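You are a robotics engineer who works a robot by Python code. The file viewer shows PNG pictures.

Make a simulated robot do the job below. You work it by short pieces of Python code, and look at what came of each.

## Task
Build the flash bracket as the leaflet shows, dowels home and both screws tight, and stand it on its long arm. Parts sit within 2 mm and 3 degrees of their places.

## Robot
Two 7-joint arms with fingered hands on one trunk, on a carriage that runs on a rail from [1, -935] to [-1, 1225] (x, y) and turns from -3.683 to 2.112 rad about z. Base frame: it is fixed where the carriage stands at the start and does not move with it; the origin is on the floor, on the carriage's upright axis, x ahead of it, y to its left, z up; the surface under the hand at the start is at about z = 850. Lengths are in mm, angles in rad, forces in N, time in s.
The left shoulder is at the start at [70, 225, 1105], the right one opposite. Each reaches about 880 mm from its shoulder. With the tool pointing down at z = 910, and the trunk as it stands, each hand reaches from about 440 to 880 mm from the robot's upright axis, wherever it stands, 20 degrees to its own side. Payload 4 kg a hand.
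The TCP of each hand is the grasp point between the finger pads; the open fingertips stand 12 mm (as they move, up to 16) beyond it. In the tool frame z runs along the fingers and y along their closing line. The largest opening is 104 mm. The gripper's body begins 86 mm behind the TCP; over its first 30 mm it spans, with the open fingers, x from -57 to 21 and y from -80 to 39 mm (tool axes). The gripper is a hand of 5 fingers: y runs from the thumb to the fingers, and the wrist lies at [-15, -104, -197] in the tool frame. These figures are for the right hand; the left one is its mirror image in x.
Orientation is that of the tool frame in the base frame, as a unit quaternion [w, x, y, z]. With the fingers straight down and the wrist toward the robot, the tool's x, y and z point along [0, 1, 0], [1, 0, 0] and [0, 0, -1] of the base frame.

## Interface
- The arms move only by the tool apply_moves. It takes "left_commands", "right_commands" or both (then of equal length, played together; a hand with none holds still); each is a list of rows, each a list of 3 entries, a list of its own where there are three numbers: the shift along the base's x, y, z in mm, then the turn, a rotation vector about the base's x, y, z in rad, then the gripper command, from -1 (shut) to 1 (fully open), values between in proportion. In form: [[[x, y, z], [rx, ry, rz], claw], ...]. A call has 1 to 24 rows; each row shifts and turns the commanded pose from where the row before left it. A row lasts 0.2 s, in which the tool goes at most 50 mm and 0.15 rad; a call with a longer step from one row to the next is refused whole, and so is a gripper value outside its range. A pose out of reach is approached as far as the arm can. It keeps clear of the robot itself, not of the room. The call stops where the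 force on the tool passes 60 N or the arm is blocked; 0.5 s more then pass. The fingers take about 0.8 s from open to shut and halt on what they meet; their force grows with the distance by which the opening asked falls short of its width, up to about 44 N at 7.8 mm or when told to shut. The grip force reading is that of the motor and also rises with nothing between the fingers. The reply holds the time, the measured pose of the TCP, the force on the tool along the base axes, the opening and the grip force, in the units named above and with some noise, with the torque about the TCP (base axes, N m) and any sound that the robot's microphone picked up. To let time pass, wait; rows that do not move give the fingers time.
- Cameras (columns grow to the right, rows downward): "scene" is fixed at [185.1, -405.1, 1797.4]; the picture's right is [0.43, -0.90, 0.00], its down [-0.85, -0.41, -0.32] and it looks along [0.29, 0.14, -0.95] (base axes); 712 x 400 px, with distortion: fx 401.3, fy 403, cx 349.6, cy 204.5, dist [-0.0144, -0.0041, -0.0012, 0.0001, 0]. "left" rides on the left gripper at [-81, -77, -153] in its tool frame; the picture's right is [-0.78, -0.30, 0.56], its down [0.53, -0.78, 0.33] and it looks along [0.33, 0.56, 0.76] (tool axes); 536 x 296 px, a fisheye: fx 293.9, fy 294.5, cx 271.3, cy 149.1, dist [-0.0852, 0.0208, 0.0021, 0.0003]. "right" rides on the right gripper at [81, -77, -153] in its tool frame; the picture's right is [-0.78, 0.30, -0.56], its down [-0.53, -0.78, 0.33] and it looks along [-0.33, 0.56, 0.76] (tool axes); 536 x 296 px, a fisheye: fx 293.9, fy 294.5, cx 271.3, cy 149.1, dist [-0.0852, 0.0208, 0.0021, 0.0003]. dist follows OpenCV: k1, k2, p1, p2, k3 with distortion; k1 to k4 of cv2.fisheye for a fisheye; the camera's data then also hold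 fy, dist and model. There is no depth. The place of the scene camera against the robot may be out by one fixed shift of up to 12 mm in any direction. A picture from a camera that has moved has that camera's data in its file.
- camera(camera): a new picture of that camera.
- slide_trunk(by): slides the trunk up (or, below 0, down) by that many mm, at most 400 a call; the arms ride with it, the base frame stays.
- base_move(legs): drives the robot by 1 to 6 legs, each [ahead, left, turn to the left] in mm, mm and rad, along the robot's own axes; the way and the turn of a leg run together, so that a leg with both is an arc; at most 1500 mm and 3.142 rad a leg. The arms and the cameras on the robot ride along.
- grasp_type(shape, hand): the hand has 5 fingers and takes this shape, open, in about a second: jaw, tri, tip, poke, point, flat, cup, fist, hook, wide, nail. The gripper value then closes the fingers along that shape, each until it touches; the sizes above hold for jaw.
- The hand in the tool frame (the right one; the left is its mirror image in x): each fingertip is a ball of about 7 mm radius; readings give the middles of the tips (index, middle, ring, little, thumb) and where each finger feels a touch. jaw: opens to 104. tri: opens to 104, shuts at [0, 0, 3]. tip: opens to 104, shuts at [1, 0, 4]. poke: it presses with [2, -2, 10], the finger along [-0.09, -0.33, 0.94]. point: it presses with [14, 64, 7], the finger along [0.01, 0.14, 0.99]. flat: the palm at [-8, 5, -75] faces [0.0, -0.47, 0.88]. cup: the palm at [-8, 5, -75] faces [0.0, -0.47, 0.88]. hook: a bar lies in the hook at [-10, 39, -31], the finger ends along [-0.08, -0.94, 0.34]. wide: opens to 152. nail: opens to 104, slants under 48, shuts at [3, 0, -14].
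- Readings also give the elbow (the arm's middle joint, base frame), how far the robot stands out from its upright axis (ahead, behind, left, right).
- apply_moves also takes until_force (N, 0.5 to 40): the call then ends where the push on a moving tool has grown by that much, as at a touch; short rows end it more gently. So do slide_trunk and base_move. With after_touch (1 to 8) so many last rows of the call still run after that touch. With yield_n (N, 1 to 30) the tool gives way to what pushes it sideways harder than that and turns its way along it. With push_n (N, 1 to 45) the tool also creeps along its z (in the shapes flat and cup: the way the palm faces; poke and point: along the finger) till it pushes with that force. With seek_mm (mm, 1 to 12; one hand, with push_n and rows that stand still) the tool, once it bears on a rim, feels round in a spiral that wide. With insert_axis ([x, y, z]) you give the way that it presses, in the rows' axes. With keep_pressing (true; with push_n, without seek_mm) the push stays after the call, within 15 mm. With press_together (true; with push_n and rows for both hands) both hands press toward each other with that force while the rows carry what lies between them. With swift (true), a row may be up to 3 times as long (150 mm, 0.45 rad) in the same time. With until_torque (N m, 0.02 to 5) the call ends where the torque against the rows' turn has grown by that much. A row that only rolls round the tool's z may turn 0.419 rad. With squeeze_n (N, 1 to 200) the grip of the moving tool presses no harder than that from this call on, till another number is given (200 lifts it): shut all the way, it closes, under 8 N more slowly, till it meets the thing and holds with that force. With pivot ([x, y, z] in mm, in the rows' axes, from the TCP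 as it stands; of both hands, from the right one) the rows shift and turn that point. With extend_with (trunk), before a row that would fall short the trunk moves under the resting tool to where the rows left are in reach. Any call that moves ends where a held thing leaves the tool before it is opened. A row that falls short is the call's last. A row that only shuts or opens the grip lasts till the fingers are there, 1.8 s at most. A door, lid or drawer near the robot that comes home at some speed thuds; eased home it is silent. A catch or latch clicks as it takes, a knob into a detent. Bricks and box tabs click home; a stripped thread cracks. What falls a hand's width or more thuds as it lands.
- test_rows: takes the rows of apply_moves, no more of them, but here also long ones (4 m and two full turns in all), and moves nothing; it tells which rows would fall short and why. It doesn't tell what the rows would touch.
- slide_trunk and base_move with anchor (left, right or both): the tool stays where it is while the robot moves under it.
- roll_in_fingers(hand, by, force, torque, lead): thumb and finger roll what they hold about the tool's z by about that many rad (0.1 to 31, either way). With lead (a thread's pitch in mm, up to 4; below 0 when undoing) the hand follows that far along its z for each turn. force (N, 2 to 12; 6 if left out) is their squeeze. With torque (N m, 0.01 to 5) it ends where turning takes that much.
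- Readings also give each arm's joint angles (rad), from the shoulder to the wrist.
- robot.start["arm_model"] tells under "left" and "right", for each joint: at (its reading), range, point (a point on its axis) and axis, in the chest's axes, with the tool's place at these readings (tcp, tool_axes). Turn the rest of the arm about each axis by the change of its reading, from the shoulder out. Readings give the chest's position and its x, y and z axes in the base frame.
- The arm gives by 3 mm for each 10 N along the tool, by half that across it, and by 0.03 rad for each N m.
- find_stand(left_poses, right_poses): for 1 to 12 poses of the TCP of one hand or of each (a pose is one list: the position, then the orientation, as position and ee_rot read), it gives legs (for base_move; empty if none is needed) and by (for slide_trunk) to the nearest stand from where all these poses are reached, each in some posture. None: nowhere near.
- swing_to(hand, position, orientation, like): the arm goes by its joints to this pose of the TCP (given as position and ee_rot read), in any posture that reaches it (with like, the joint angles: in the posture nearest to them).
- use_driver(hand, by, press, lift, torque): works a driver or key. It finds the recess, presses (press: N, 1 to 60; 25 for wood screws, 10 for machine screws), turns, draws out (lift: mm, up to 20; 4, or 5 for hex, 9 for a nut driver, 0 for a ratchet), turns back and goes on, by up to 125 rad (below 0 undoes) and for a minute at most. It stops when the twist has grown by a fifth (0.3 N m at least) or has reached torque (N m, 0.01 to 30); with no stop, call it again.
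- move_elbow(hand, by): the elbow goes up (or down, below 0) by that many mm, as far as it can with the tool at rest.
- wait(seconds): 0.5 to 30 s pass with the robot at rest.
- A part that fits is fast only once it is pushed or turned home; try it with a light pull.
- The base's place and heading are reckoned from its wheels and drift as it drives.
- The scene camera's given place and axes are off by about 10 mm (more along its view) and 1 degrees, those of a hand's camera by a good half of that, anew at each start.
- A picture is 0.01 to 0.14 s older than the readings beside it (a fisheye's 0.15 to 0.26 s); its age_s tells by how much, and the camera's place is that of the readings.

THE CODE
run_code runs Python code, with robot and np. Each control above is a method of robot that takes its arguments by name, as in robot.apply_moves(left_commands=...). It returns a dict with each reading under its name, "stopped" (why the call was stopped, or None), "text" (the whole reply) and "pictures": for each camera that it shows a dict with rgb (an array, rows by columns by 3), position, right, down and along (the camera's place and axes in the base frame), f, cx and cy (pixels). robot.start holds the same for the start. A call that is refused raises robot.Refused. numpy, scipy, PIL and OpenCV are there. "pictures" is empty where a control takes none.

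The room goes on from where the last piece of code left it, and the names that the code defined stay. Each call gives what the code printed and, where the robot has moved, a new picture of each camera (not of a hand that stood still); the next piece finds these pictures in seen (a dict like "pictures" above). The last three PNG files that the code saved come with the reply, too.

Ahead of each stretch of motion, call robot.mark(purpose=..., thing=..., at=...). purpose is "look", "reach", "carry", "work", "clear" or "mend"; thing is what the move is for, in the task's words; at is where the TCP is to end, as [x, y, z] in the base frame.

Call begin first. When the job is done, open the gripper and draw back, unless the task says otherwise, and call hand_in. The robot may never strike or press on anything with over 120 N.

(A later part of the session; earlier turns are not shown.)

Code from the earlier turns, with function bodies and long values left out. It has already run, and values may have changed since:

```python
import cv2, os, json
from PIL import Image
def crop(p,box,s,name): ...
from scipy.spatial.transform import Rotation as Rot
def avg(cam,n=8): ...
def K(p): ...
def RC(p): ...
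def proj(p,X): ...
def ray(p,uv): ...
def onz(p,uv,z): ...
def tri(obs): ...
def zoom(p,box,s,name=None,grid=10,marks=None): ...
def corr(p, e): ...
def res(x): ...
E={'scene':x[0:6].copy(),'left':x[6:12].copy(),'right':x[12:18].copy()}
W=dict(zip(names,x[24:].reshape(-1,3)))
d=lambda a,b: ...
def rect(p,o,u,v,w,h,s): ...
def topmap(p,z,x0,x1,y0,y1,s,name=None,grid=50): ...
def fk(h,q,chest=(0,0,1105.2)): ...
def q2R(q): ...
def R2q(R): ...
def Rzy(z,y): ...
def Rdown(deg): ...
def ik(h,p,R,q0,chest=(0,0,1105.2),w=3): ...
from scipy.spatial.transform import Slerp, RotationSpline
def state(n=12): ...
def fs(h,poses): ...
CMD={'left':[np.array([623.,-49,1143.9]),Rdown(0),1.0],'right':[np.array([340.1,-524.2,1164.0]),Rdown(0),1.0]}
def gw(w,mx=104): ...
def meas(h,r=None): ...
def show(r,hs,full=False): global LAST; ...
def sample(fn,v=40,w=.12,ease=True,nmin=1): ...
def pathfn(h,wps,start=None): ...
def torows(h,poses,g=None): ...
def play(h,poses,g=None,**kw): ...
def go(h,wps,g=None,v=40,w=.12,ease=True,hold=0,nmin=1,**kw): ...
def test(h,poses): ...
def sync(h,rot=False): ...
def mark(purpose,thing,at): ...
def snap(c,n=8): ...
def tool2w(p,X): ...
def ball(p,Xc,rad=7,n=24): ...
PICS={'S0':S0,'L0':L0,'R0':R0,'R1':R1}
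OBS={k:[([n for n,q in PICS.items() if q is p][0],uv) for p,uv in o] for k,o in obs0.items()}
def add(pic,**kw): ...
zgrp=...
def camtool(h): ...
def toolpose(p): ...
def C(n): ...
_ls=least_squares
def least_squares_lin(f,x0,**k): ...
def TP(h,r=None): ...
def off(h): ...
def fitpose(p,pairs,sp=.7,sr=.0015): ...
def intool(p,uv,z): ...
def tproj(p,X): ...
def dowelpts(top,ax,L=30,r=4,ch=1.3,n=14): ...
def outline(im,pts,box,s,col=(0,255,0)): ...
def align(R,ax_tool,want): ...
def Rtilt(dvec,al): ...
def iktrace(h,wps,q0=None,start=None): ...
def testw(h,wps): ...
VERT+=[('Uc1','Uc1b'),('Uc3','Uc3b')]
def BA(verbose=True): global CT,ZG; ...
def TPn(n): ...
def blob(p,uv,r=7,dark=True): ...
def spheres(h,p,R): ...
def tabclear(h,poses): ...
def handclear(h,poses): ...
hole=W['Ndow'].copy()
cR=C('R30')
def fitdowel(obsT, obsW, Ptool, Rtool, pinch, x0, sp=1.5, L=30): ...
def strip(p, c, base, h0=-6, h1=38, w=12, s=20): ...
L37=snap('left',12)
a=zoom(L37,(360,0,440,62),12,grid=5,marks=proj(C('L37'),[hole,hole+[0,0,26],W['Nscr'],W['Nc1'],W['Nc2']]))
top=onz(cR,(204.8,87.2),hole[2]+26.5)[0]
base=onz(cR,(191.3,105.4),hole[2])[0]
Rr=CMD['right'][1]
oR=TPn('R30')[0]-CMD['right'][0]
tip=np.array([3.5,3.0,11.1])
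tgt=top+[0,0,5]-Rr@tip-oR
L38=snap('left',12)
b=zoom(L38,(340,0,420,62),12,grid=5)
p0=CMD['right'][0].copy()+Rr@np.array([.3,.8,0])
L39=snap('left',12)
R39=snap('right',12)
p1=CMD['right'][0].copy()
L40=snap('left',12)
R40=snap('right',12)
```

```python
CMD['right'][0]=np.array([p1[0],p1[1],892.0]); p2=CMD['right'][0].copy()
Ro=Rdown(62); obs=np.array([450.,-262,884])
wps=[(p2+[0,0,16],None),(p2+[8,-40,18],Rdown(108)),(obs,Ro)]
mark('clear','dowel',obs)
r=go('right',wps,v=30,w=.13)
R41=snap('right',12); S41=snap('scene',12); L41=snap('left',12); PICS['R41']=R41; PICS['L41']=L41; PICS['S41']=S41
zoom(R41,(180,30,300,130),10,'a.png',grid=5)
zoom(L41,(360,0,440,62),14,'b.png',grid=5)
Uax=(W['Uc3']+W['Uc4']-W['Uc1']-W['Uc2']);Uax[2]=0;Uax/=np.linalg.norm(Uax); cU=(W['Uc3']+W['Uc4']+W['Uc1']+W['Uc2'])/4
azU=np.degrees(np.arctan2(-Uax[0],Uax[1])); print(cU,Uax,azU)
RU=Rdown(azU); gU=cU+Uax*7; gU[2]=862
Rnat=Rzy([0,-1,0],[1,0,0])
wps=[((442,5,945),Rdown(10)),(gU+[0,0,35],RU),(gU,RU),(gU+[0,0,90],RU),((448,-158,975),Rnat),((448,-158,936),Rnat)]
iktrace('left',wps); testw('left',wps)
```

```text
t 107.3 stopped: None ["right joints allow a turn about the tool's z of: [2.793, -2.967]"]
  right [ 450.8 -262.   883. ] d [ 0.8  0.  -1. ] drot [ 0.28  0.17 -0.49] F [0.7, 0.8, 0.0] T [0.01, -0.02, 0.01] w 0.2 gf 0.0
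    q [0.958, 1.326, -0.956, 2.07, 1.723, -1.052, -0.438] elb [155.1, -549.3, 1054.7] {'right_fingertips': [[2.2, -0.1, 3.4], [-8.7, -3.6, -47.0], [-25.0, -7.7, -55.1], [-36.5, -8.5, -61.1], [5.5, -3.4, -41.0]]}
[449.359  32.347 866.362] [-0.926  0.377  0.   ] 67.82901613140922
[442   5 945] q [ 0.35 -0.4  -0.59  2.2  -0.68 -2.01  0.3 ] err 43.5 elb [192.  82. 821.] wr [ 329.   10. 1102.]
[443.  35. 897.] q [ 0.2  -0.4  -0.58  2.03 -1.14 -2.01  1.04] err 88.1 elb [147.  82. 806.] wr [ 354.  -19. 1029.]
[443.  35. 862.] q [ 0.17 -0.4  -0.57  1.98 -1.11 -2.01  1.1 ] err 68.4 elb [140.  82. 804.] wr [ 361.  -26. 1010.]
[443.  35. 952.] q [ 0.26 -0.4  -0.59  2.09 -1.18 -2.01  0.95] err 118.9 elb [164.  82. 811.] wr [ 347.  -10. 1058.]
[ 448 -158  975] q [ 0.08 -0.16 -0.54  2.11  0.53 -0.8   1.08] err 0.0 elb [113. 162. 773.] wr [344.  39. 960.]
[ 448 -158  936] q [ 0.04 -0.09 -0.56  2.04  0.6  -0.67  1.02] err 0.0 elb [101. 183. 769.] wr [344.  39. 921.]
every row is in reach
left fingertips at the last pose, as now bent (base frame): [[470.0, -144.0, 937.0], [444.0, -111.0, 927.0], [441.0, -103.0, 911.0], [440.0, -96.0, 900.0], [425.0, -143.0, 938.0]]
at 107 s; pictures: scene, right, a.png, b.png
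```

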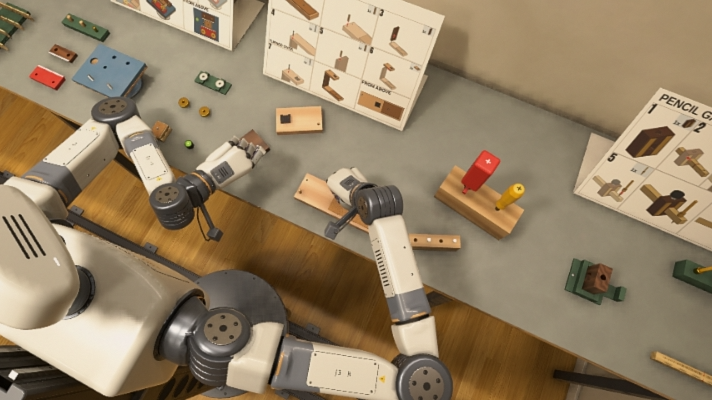

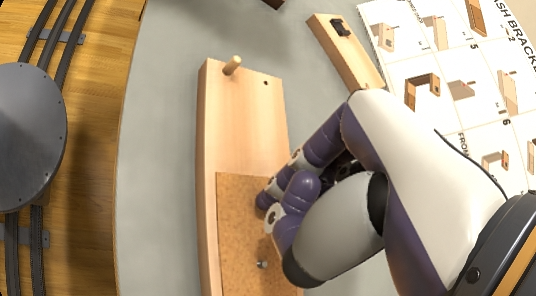

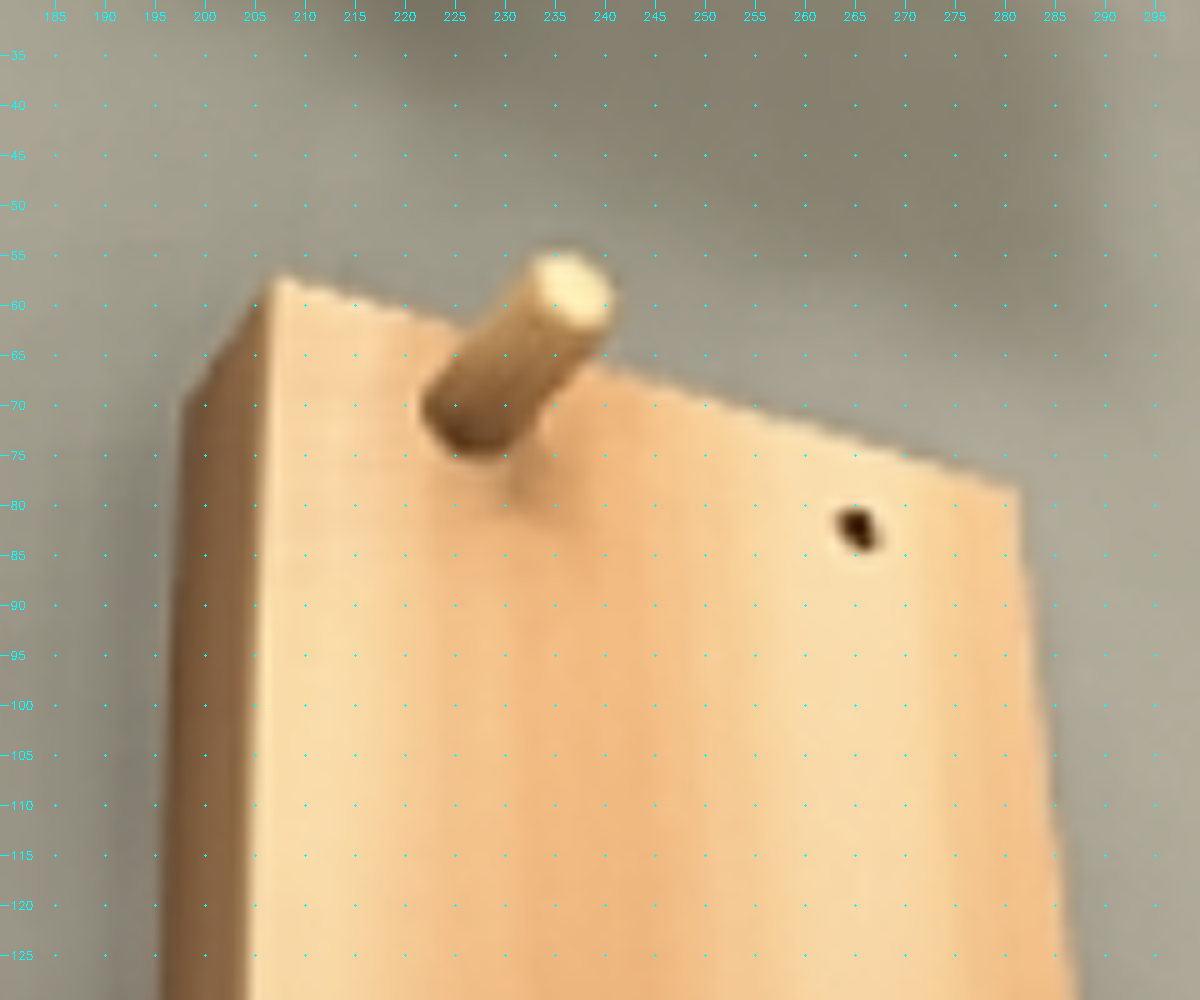

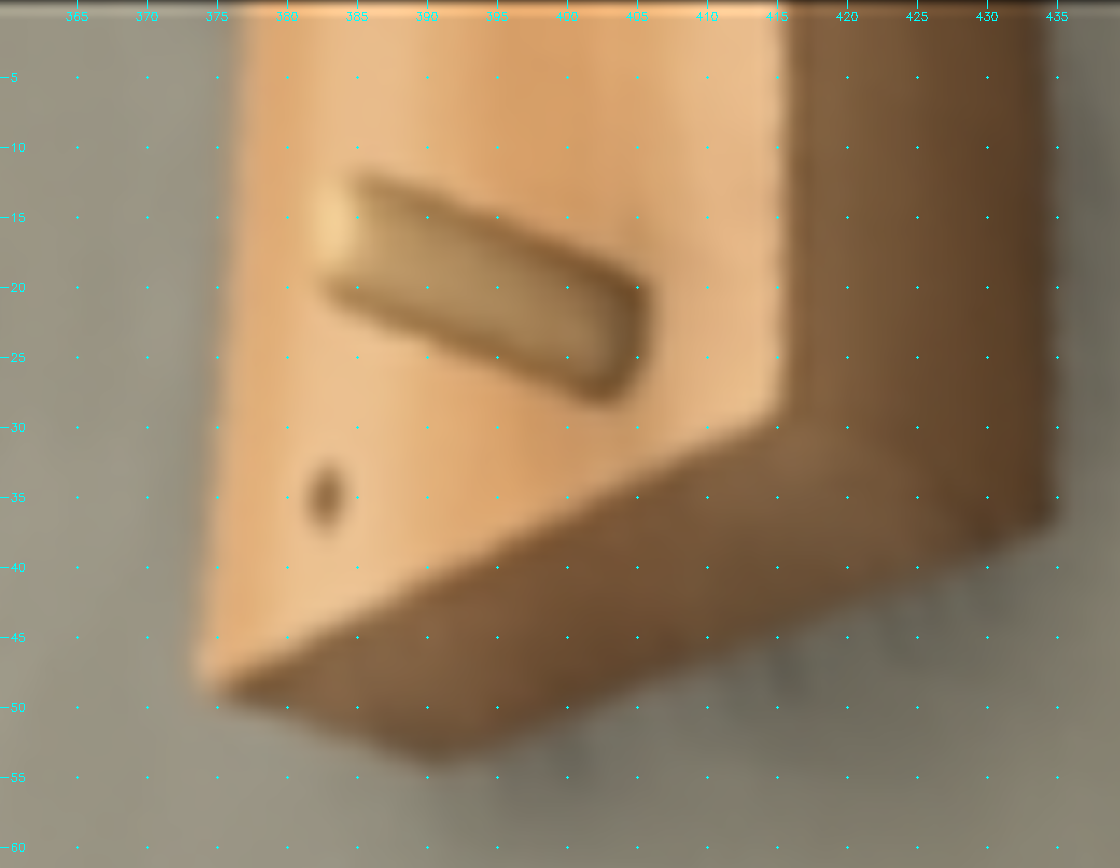

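```python
add('R41',Ptop=(236.9,58.6),Pdow=(227.3,70.8),Pscr=tuple(blob(R41,(265.3,82.2),5)),Pc2=(206.9,56.8),Pc1=(281.5,78.3),Pc2b=(197.7,69.8),PK1=(216.0,171.8))
add('L41',Ptop=(383.4,15.7),Pdow=(403.2,23.3),Pscr=(382.8,35.0),Pc2=(415.3,29.0),Pc1=(373.4,48.5),Pc2b=(435.0,37.2),Pc1b=(391.0,54.6))
del OBS['PK1']
zgrp['L']+=['Pdow','Pscr','Pc1','Pc2']; zgrp['T']+=['Pc2b','Pc1b']; VERT+=[('Pc2','Pc2b'),('Pc1','Pc1b')]
BA(['Ptop','Pdow','Pscr','Pc1','Pc2','Pc1b','Pc2b'])
wps=[((440,0,948),Rdown(5)),(gU+[0,0,60],Rdown(55)),(gU+[0,0,30],RU)]
poses=sample(pathfn('left',wps),v=30,w=.12); print(len(poses),tabclear('left',poses),handclear('left',poses)); test('left',poses)
```

```text
cost 114.9 {'scene': [0.7919, 5.8601, -12.669, -0.0175, 0.0059, 0.0009], 'left': [6.9705, 3.6664, -1.5609, -0.0043, 0.0036, 0.0026], 'right': [1.0908, 2.511, 3.4692, 0.0003, -0.0028, -0.0077]} {'L': 866.9, 'T': 849.4, 'H': 888.4, 'B': 918.7, 'd': 901.3, 's': 897.8, 'K': 867.6, 'dl': 853.4}
tips [('R0', [0.2, 0.9]), ('R0', [-0.4, -0.3]), ('R0', [-0.8, 0.3]), ('L0', [0.9, 0.3]), ('L0', [0.7, -0.1]), ('L0', [1.0, 0.9]), ('R1', [-0.4, 0.4]), ('R1', [1.5, 0.3]), ('R2', [-0.4, 0.3]), ('R5', [-0.8, -0.8]), ('R5', [1.5, -0.5]), ('L17', [0.2, -0.7]), ('L17', [-0.2, 0.4])]
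PE {'L0': [-0.3, 0.3, 0.7, 0.0, -1.1, 0.4], 'R0': [1.0, 0.1, 0.2, 0.6, 0.4, -1.4], 'R1': [-0.2, 0.6, 0.0, -0.8, 0.4, 1.4], 'R2': [-0.2, 0.3, -0.1, -0.1, -0.2, 1.0], 'R3': [-0.9, -0.1, -0.0, 0.0, -1.2, -0.3], 'R4': [0.0, -0.1, 0.3, -0.0, -0.0, -0.1], 'R5': [-0.6, -0.1, 0.4, -0.4, -0.4, -0.5], 'R8': [0.0, 0.0, 0.0, -0.0, 0.0, 0.0], 'R16': [-0.2, 0.5, 0.2, -0.8, -0.3, -0.0], 'L15': [-0.4, 0.0, 0.5, 0.1, -1.4, 0.1], 'L17': [-0.4, 0.7, -0.2, 0.2, 0.4, -0.1], 'L18': [-2.1, -1.8, -1.6, 0.4, -1.3, -0.8], 'L23': [-0.0, 0.0, 0.0, 0.0, -0.0, -0.0], 'R27': [0.3, -0.7, -0.4, 0.8, 0.3, -0.1], 'R30': [0.4, -0.8, -0.3, 1.0, 0.6, 0.3], 'R29': [-0.4, -0.1, -0.2, 0.1, -0.4, 0.0], 'L37': [0.0, 0.0, -0.0, -0.0, 0.0, 0.0], 'R41': [0.0, -0.0, -0.1, 0.3, 0.2, -0.1], 'L41': [0.9, 0.2, 0.2, -0.1, 0.9, 0.5]}
Ptop [ 433.2 -159.9  884.8] [0.8 0.7 0.5] [('R41', [0.1, -0.0]), ('L41', [0.1, -0.0])]
Pdow [ 434.  -159.7  867.1] [0.8 0.7 0.4] [('R41', [-0.2, 0.5]), ('L41', [0.1, 0.5])]
Pscr [ 469.8 -160.5  866.8] [0.9 0.7 0.4] [('R41', [0.3, -0.3]), ('L41', [0.3, -0.2])]
Pc1 [ 487.4 -151.6  867. ] [1.  0.7 0.4] [('R41', [-0.0, -0.1]), ('L41', [0.4, 0.2])]
Pc2 [ 416.5 -150.2  866.9] [0.8 0.7 0.4] [('R41', [-0.3, 0.2]), ('L41', [-0.0, -0.0])]
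Pc1b [ 487.3 -151.4  849.3] [1.  0.7 0.4] [('L41', [-0.4, -0.3])]
Pc2b [ 416.3 -150.4  849.2] [0.8 0.7 0.4] [('R41', [0.2, -0.4]), ('L41', [-0.2, -0.1])]
21 [131. 171. 183. 155. 107. 105.  93.  98.] 131
every row is in reach
left fingertips at the last pose, as now bent (base frame): [[453.0, 55.0, 905.0], [433.0, 35.0, 939.0], [417.0, 38.0, 946.0], [407.0, 41.0, 953.0], [436.0, 13.0, 907.0]]
at 107 s; pictures: scene
```

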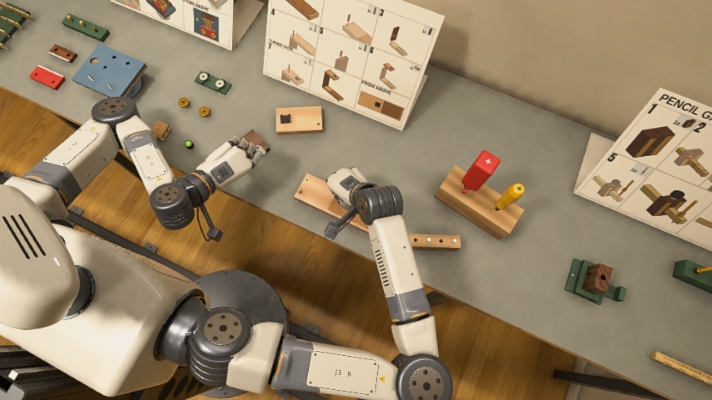

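```python
mark('reach','upright',gU)
r=robot.grasp_type(shape='jaw',hand='left'); CMD['left'][2]=1.0; show(r,['left'])
r=play('left',poses,g=1.0)
L42=snap('left',12); PICS['L42']=L42
c=C('L42'); P,R=toolpose(L42); T=P+np.array(L42['tips'])@R.T; Uy=np.array([Uax[1],-Uax[0],0]); print((T-cU)@np.array([Uax,Uy]).T,T[:,2])
zoom(L42,(150,60,470,296),4.5,'a.png',marks=proj(c,[W[k] for k in('Uc1','Uc2','Uc3','Uc4','Uc2b','Sc4','Sc1')])); print(proj(c,[W[k] for k in('Uc1','Uc2','Uc3','Uc4','Uc2b','Sc4','Sc1')]))
```

```text
t 108.2 stopped: None []
  left [440.6 -20.1 948.6] d [ 0.6 -0.1 -1.4] drot [-0.15  0.13  0.24] F [-0.2, -0.9, -0.3] T [0.01, 0.0, -0.03] w 96.6 gf 0.1
    q [1.134, 0.227, -1.445, 2.372, -0.047, -1.957, 0.611] elb [372.3, 280.2, 961.8] {'left_fingertips': [[-6.4, 58.2, 3.2], [11.9, 56.0, 3.4], [27.5, 55.3, 1.7], [43.1, 47.1, -14.0], [-0.9, -57.7, 2.4]]}
t 114.3 stopped: None ["left joints allow a turn about the tool's z of: [2.269, -0.698]"]
  left [443.2  35.5 889.5] d [ 0.3  0.5 -2.5] drot [-0.27 -0.18  0.27] F [0.9, 1.1, 0.3] T [0.02, 0.0, 0.01] w 99.2 gf 0.0
    q [1.895, 0.108, -1.93, 1.862, 1.621, -1.798, 2.855] elb [392.4, 241.7, 1207.2] {'left_fingertips': [[-6.4, 58.2, 3.2], [10.8, 59.1, 4.8], [27.0, 59.5, 0.0], [42.4, 56.4, -19.0], [-0.1, -59.2, 2.3]]}
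[[  0.481  58.741]
 [ 17.684  59.503]
 [ 33.898  59.788]
 [ 49.32   56.611]
 [  5.866 -58.702]] [887.392 885.748 890.508 909.477 888.552]
[[354.495 105.09 ]
 [402.546 189.278]
 [224.1   278.967]
 [204.741 204.526]
 [405.981 194.566]
 [438.597 126.99 ]
 [437.539  39.337]]
at 114 s; pictures: scene, left, a.png
```

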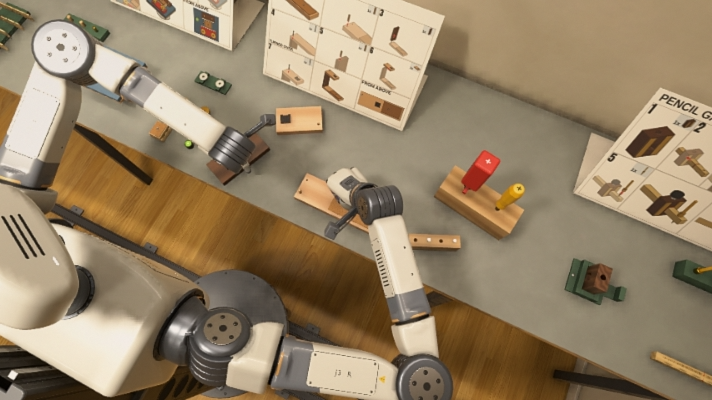

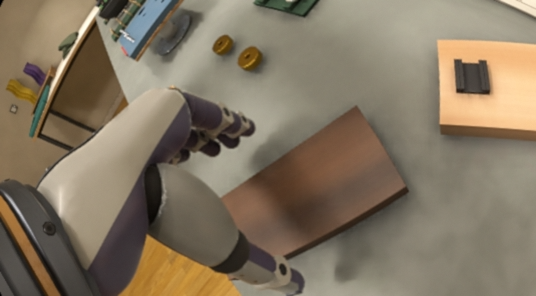

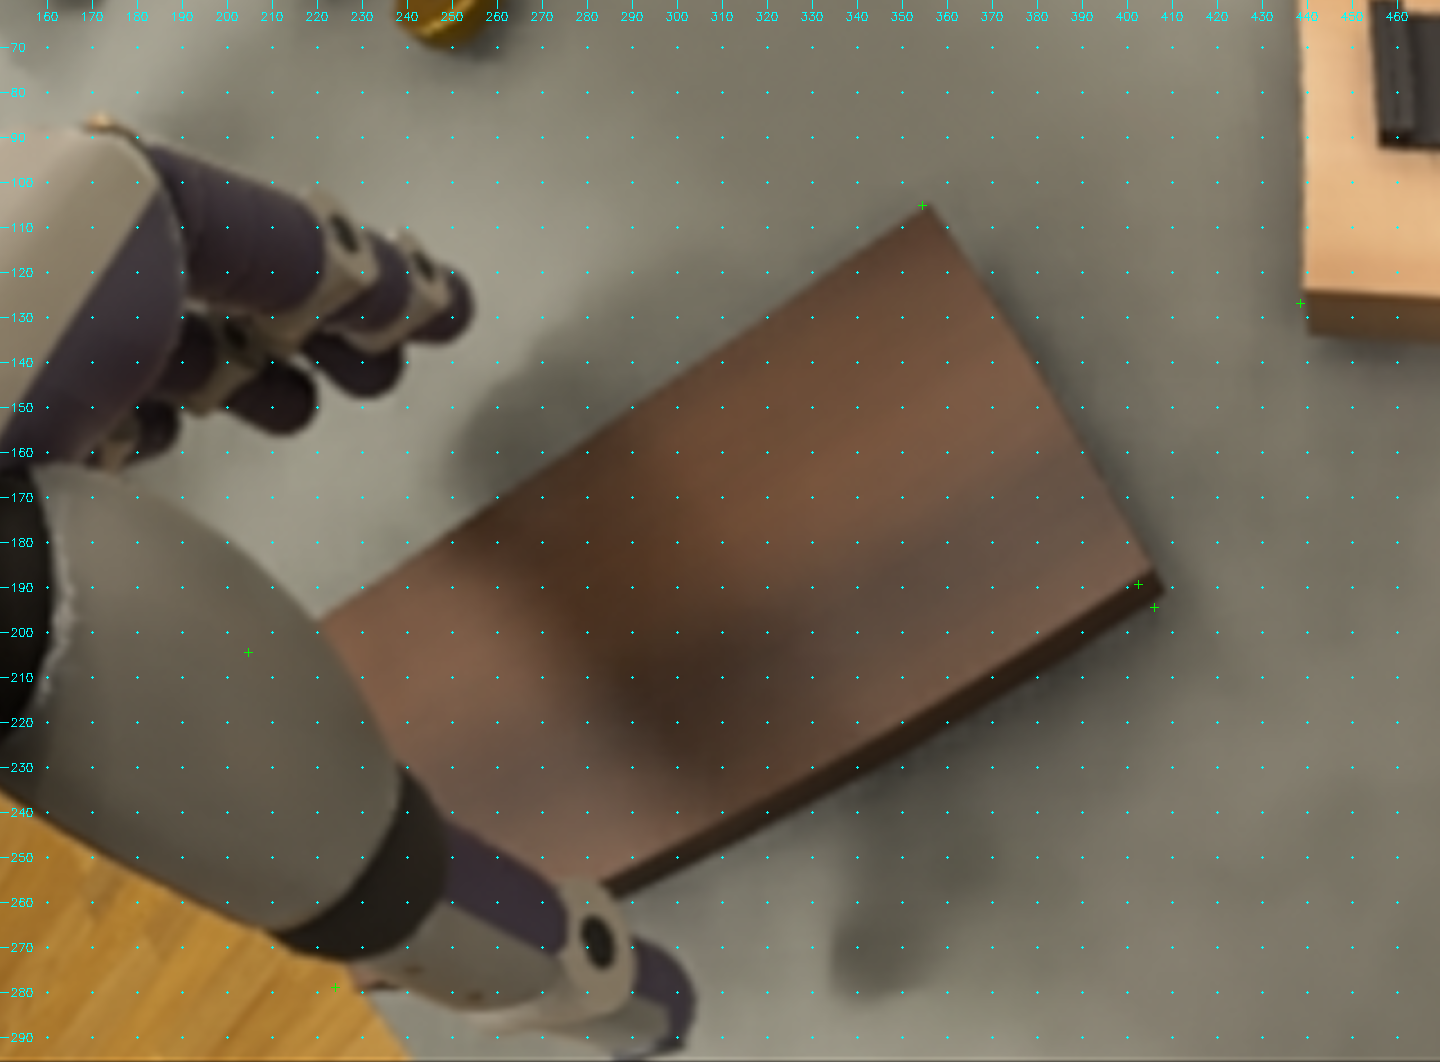

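```python
tg=np.array([gU[0],gU[1],862.8])
r=go('left',[(tg+[0,0,5],RU)],v=12)
r=play('left',[(tg+[0,0,z],RU) for z in (3,1.5,0)],until_force=3)
if r['stopped']: CMD['left'][0][2]=meas('left')[0][2]+1
r=play('left',[tuple(CMD['left'][:2])]*3,g=-1,squeeze_n=200)
L43=snap('left',12); P,R=toolpose(L43); print(P)
im=zoom(L43,(150,60,470,296),4.5);Image.fromarray((255*(im/255.)**.7).astype(np.uint8)).save('a.png')
```

```text
t 115.5 stopped: None ["left joints allow a turn about the tool's z of: [2.269, -0.175]"]
  left [442.6  35.3 867. ] d [-0.3  0.3 -0.8] drot [-0.27 -0.18  0.16] F [0.5, 1.3, -0.1] T [-0.04, -0.02, -0.02] w 99.2 gf 0.1
    q [1.852, 0.096, -1.962, 1.859, 1.58, -1.772, 2.876] elb [397.4, 239.1, 1189.6] {'left_fingertips': [[-6.4, 58.2, 3.2], [10.8, 59.1, 4.8], [27.0, 59.5, 0.0], [42.4, 56.4, -19.0], [-0.1, -59.2, 2.3]]}
t 116.4 stopped: None ["left joints allow a turn about the tool's z of: [2.269, -0.175]"]
  left [442.2  33.9 861.6] d [-0.7 -1.1 -1.2] drot [-0.27 -0.18  0.16] F [-0.2, -0.3, 0.2] T [-0.02, -0.02, 0.02] w 99.2 gf 0.0
    q [1.843, 0.093, -1.967, 1.857, 1.573, -1.768, 2.88] elb [401.4, 235.9, 1188.4] {'left_fingertips': [[-6.4, 58.2, 3.2], [10.8, 59.1, 4.8], [27.0, 59.5, 0.0], [42.4, 56.4, -19.0], [-0.1, -59.2, 2.3]]}
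t 118.6 stopped: None ["left joints allow a turn about the tool's z of: [2.269, -0.175]"]
  left [442.2  33.7 861.7] d [-0.7 -1.3 -1.1] drot [-0.25 -0.07  0.02] F [0.3, -0.7, 0.5] T [-0.05, 0.03, -0.09] w 55.3 gf 43.9
    q [1.843, 0.093, -1.967, 1.859, 1.571, -1.766, 2.88] elb [401.4, 235.9, 1188.4] {'left_mean force': [-0.01, 0.14, 0.18], 'left_fingertips': [[-6.2, 39.0, 4.1], [11.3, 39.7, 4.1], [26.9, 40.4, 0.2], [43.1, 36.3, -12.4], [-1.1, -38.7, 2.8]], 'left_touch': [[-6.4, 36.4, 4.2], [11.7, 34.9, 3.8], [27.9, 34.8, -0.2], None, [0.3, -34.8, 3.0]]}
[443.085  34.604 862.645]
at 119 s; pictures: scene, left, a.png
```

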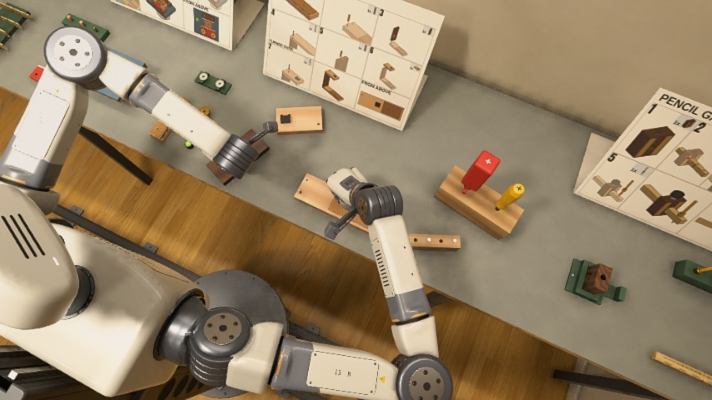

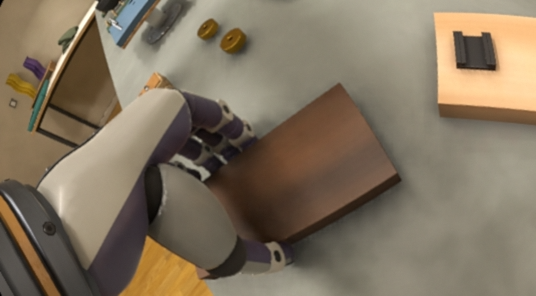

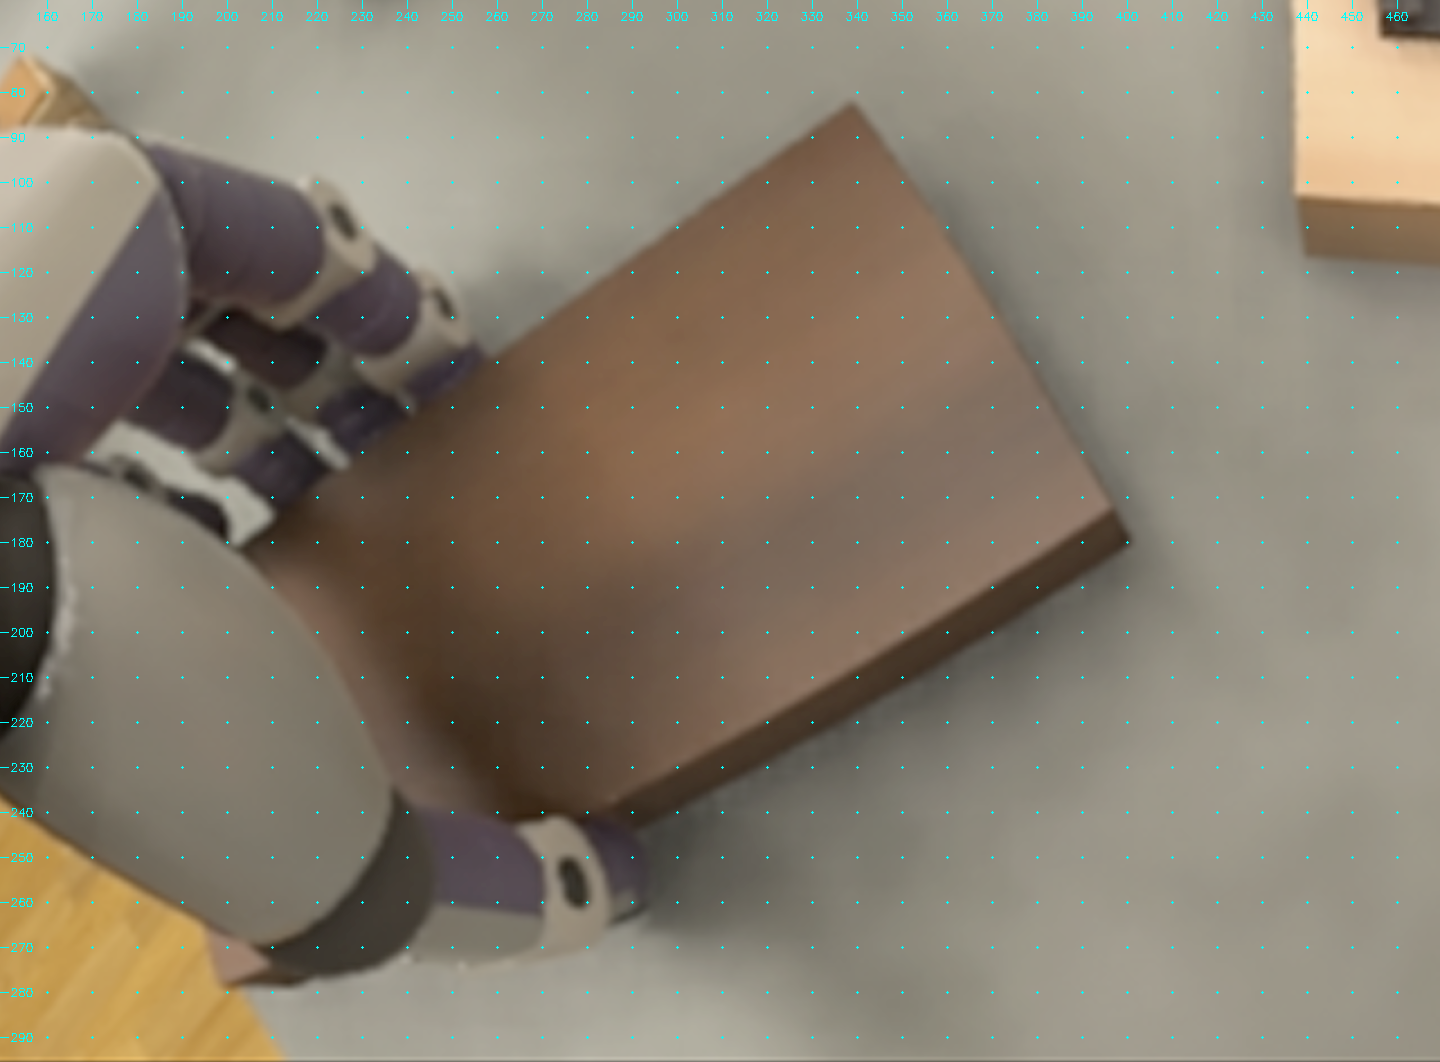

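```python
from scipy.ndimage import map_coordinates, gaussian_filter
import itertools
def boxcorners(lo,hi): return np.array([[(lo,hi)[i][0],(lo,hi)[j][1],(lo,hi)[k][2]] for i in(0,1) for j in (0,1) for k in (0,1)],float)
UB=(np.array([-9,-35,0.]),np.array([9,35,150.])); LB=(np.array([-9,-35,-18.]),np.array([211,35,0.])); SB=(np.array([-9,-35,0.]),np.array([111,35,18.]))
def boxedges(B,camloc):
    lo,hi=B; out=[]
    for ax in range(3):
        a,b=[i for i in range(3) if i!=ax]
        for sa in(0,1):
            for sb in(0,1):
                va=(camloc[a]-B[sa][a])*(2*sa-1)>0; vb=(camloc[b]-B[sb][b])*(2*sb-1)>0
                if va or vb:
                    p=lo.copy();p[a]=B[sa][a];p[b]=B[sb][b];q=p.copy();q[ax]=hi[ax]; out.append((p,q,(ax,sa,sb)))
    return out
def drawbox(im,c,B,P,R,box,s,col=(0,255,0)):
    for p,q,_ in boxedges(B,(c['position']-P)@R):
        n=int(np.linalg.norm(q-p)/2)+2; uv=proj(c,P+np.linspace(p,q,n)@R.T); uv=(uv-np.array(box[:2])+.5)*s-.5
        for u in uv:
            if 0<=u[0]<im.shape[1] and 0<=u[1]<im.shape[0]: cv2.circle(im,(int(round(u[0])),int(round(u[1]))),1,col,-1)
    return im
def edgeobs(c,rgb,B,P,R,rng=2.5,step=2.,thr=5,use=None):
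    img=[gaussian_filter(rgb[...,k].astype(float),.5) for k in range(3)]; out=[]
    for p,q,key in boxedges(B,(c['position']-P)@R):
        n=int(np.linalg.norm(q-p)/step); t=(np.arange(n)+.5)/n; X=p+t[:,None]*(q-p); X=X[(t*np.linalg.norm(q-p)>2)&((1-t)*np.linalg.norm(q-p)>2)]
        uv=proj(c,P+X@R.T); d=proj(c,P+(X+(q-p)/np.linalg.norm(q-p)*.1)@R.T)-uv; d/=np.linalg.norm(d,axis=1)[:,None]; nn=np.c_[-d[:,1],d[:,0]]
        ss=np.arange(-rng,rng+.01,.1)
        for x,u,nv,dv in zip(X,uv,nn,d):
            if not(4<u[0]<rgb.shape[1]-5 and 4<u[1]<rgb.shape[0]-5): continue
            if use is not None and not use(x,key,u): continue
            def prof(o): 
                pts=u+(ss[:,None,None]+o)*nv+np.array([-1,0,1.])[None,:,None]*dv
                return np.stack([map_coordinates(i,[pts[...,1],pts[...,0]],order=1).mean(1) for i in img],1)
            g=np.linalg.norm(prof(.6)-prof(-.6),axis=1)/1.2/1.73; k=g.argmax()
            if g[k]<thr or k<2 or k>len(ss)-3: continue
            m=(g>.8*g[k])&(np.abs(ss-ss[k])<1.2); s0=(ss[m]*(g[m]-.8*g[k])).sum()/(g[m]-.8*g[k]).sum()
            out.append((x,u+s0*nv,nv,key))
    return out
def fitbox(views,B,P,R,sp=(3,3,3),sr=(.05,.05,.05),pts=(),rngs=(3,2,1.5),sig=.8,verbose=True):
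    # views: (camera,rgb,use); pts: (camera,X part,uv,sigma); priors in the world axes
    P0,R0=P.copy(),R.copy(); x=np.zeros(6)
    pose=lambda x:(P0+x[:3],Rot.from_rotvec(x[3:]).as_matrix()@R0)
    for rng in ((None,) if len(pts) else ())+tuple(rngs):
        P,R=pose(x); ob=[] if rng is None else [(c,edgeobs(c,rgb,B,P,R,rng,use=use)) for c,rgb,use in views]
        ob=[(c,np.array([o[0] for o in l]),np.array([o[1] for o in l]),np.array([o[2] for o in l])) for c,l in ob if l]
        def f(x):
            P,R=pose(x); r=[x[:3]/sp,x[3:]/sr]
            for c,X,uv,nv in ob:
                e=((proj(c,P+X@R.T)-uv)*nv).sum(1); r.append(np.sign(e)*np.sqrt(.16*np.log1p(e*e/.16))/sig)
            for c,X,uv,s in pts: r.append((proj(c,P+R@np.array(X,float))[0]-uv)/s)
            return np.concatenate(r)
        s=_ls(f,x,x_scale=[1,1,1,.01,.01,.01]); x=s.x
    P,R=pose(x)
    if verbose: print('fit d',x[:3].round(2),'deg',np.degrees(x[3:]).round(2),'sd',(np.sqrt(np.diag(np.linalg.inv(s.jac.T@s.jac)))*[1,1,1,57.3,57.3,57.3]).round(2),[(len(X),round(float(np.median(np.abs(((proj(c,P+X@R.T)-uv)*nv).sum(1)))),2)) for c,X,uv,nv in ob])
    return P,R
def toolcam(p):
    c=corr(p,E[p['cam']]); P,R=toolpose(p); q=dict(c); q['position']=(c['position']-P)@R
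    for k in('right','down','along'): q[k]=c[k]@R
    return q
tcL=toolcam(L43)
PU=np.array([68,0,3.5]); RUt=np.array([[0,0,-1.],[0,1,0],[1,0,0]])
useU=lambda x,key,u:(u[0]>262 and not(u[1]>232 and u[0]<300))
PU,RUt=fitbox([(tcL,L43['rgb'],useU)],UB,PU,RUt,sp=(3,1,1),sr=(.01,.01,.03),pts=[(tcL,(-9,35,150),(338.9,81.8),.7),(tcL,(-9,-35,150),(397.0,172.5),.7),(tcL,(-9,-35,0),(198.8,278.2),.7)])
print(PU,RUt)
box=(150,60,470,296); im=zoom(L43,box,4.5); drawbox(im,tcL,UB,PU,RUt,box,4.5); Image.fromarray(im).save('a.png')
XP=np.cross((W['Pc1']-W['Pc2'])+2*(W['Pscr']-W['Pdow']),[0,0,1.]);XP[2]=0;XP/=np.linalg.norm(XP); print(XP)
cR=C('R41'); PL=W['Pdow']+18*np.cross([0,0,1],XP); RL=np.array([XP,np.cross([0,0,1],XP),[0,0,1]]).T
useL=lambda x,key,u:(x[0]<60 or x[1]<0) and not(218<u[0]<242 and u[1]<70)
PL,RL=fitbox([(cR,R41['rgb'],useL),(C('L41'),L41['rgb'],None)],LB,PL,RL,sr=(.002,.002,.05)); print(PL,RL[:,0],PL+RL@[0,-18,0],PL+RL@[0,18,0],W['Ptop'])
box=(170,30,330,296); im=zoom(R41,box,4); drawbox(im,cR,LB,PL,RL,box,4); Image.fromarray(im).save('b.png')
```

```text
fit d [-0.07  0.11  0.67] deg [-0.4   0.29 -0.28] sd [0.09 0.28 0.47 0.26 0.25 0.13] [(170, 0.12)]
[67.927  0.106  4.166] [[ 0.005  0.005 -1.   ]
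 [ 0.007  1.     0.005]
 [ 1.    -0.007  0.005]]
[-0.021 -1.     0.   ]
fit d [-0.52  0.2  -0.28] deg [-0.02  0.05 -0.38] sd [0.11 0.12 0.13 0.11 0.09 0.07] [(225, 0.16), (117, 0.23)]
[ 451.472 -159.912  866.84 ] [-0.028 -1.     0.   ] [ 433.479 -159.411  866.856] [ 469.465 -160.413  866.823] [ 433.201 -159.871  884.791]
at 119 s; pictures: a.png, b.png
```

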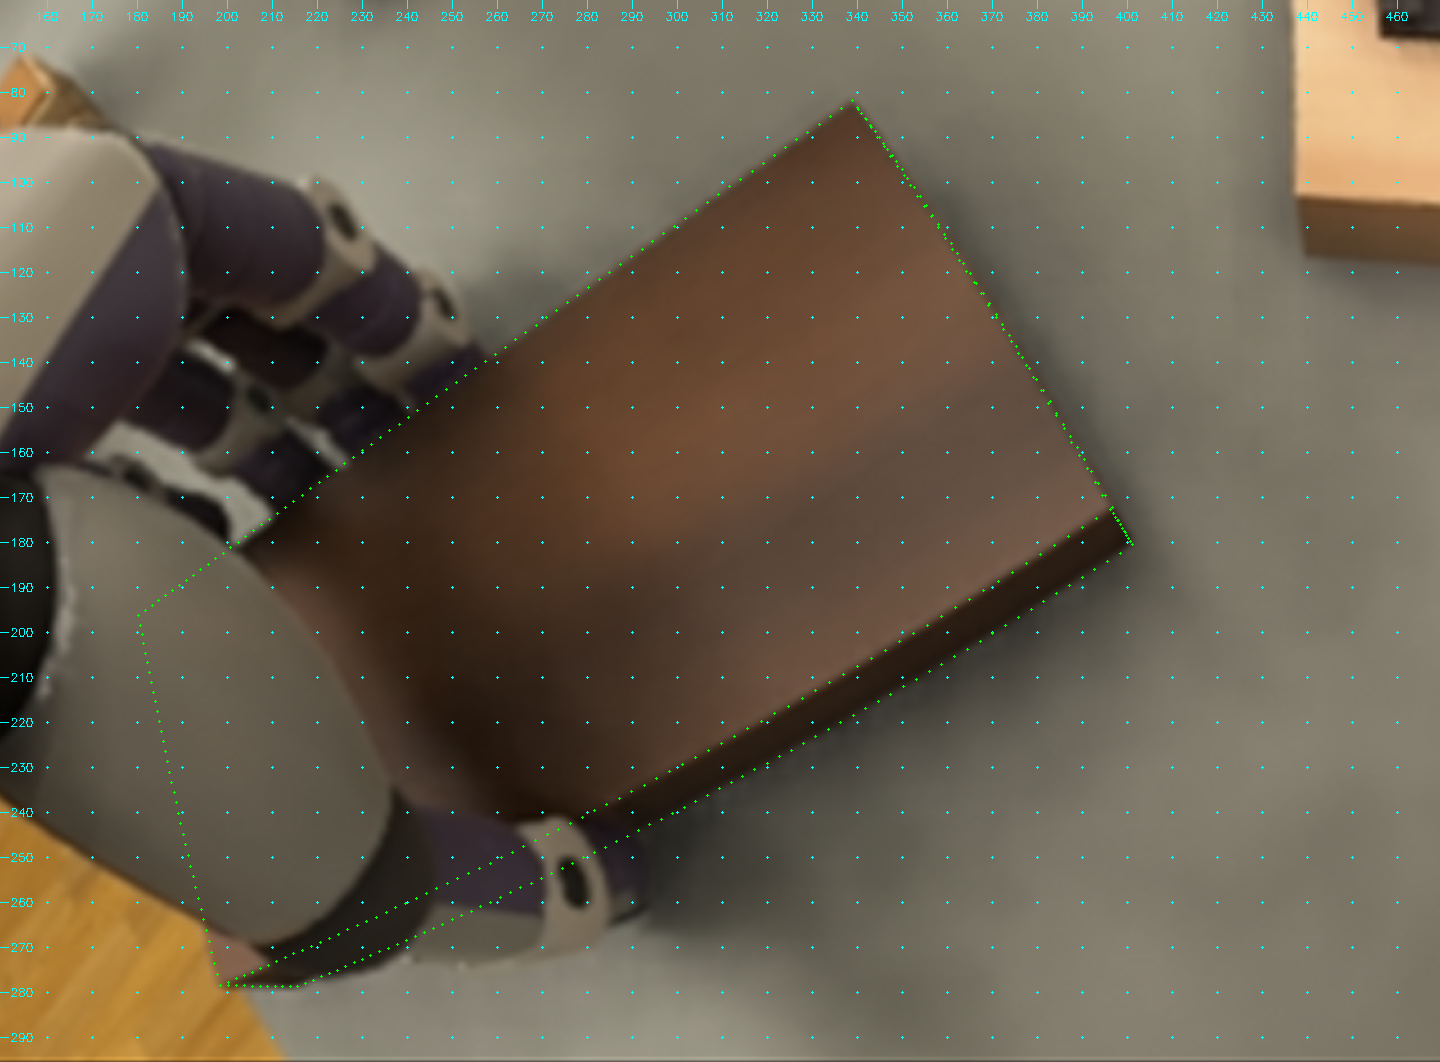

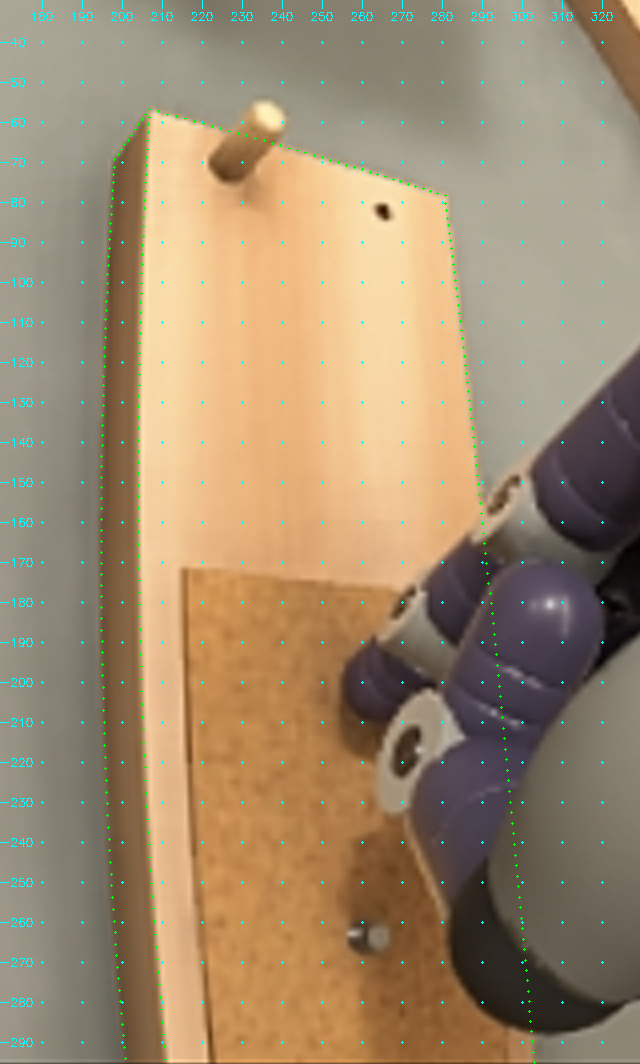

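```python
OFFL=np.array([0,-.3,-1.2])
Rn=RL@RUt.T; tgt=PL+[0,0,18+9]-Rn@PU-OFFL; print(tgt)
p0,R0_=CMD['left'][:2]; sl=Slerp([0,1],Rot.from_matrix([R0_,Rn]))
wps=[(p0+[0,-2,40],R0_),((447,-35,962),sl(.45).as_matrix()),(tgt+[0,30,14],sl(.93).as_matrix()),(tgt,Rn)]
poses=sample(pathfn('left',wps),v=30,w=.11); print(len(poses),tabclear('left',poses),handclear('left',poses)); test('left',poses)
print([round((p+(PU+boxcorners(*UB)@RUt.T)@R.T)[:,2].min()) for p,R in poses])
mark('carry','upright',tgt-[0,0,27])
r=play('left',poses)
R44=snap('right',12); L44=snap('left',12); S44=snap('scene',12)
PU,RUt=fitbox([(tcL,L44['rgb'],useU)],UB,PU,RUt,sp=(1,1,1),sr=(.01,.03,.02),rngs=(5,3,2,1.5))
P,R=toolpose(L44); PUw,RUw=P+R@PU,R@RUt; print(PUw-PL,np.degrees(Rot.from_matrix(RUw@RL.T).as_rotvec()))
box=(180,0,420,130); im=zoom(R44,box,6); drawbox(im,cR,UB,PUw,RUw,box,6); drawbox(im,cR,LB,PL,RL,box,6,(255,0,255)); Image.fromarray(im).save('a.png')
box=(120,60,440,296); im=zoom(L44,box,4.5); drawbox(im,tcL,UB,PU,RUt,box,4.5); drawbox(im,C(L44),LB,PL,RL,box,4.5,(255,0,255)); Image.fromarray(im).save('b.png')
```

```text
[ 451.251 -155.069  962.943]
21 [147. 142.  42.  57.  55.  89.  77.  54.] 52
every row is in reach
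left fingertips at the last pose, as now bent (base frame): [[490.0, -161.0, 969.0], [490.0, -161.0, 952.0], [491.0, -157.0, 934.0], [488.0, -145.0, 919.0], [412.0, -156.0, 964.0]]
[862, 888, 896, 900, 903, 904, 904, 903, 902, 901, 900, 899, 899, 899, 900, 901, 903, 905, 905, 899, 895]
t 123.3 stopped: None ["left joints allow a turn about the tool's z of: [6.283, -2.967]"]
  left [ 451.2 -154.8  963.3] d [-0.1  0.3  0.4] drot [-0.09  0.17 -0.01] F [0.3, -0.7, -1.3] T [-0.01, 0.0, 0.01] w 48.9 gf 44.3
    q [0.733, 0.433, -1.227, 2.07, -0.208, -0.508, 2.587] elb [285.8, 347.7, 872.9] {'left_fingertips': [[-6.2, 39.0, 4.1], [9.5, 39.0, 3.8], [26.9, 40.0, 0.8], [43.5, 34.2, -12.1], [2.0, -38.5, 3.3]], 'left_touch': [[-7.2, 35.0, 4.3], [10.5, 35.0, 3.8], [27.4, 35.1, 0.0], None, [1.8, -35.3, 3.7]]}
fit d [ 0.77  1.06 -0.5 ] deg [-0.03  1.06  0.76] sd [0.07 0.32 0.65 0.55 0.29 0.14] [(140, 0.13)]
[ 0.277 -1.588 28.114] [ 0.84  -0.648 -0.115]
at 123 s; pictures: scene, left, a.png, b.png
```

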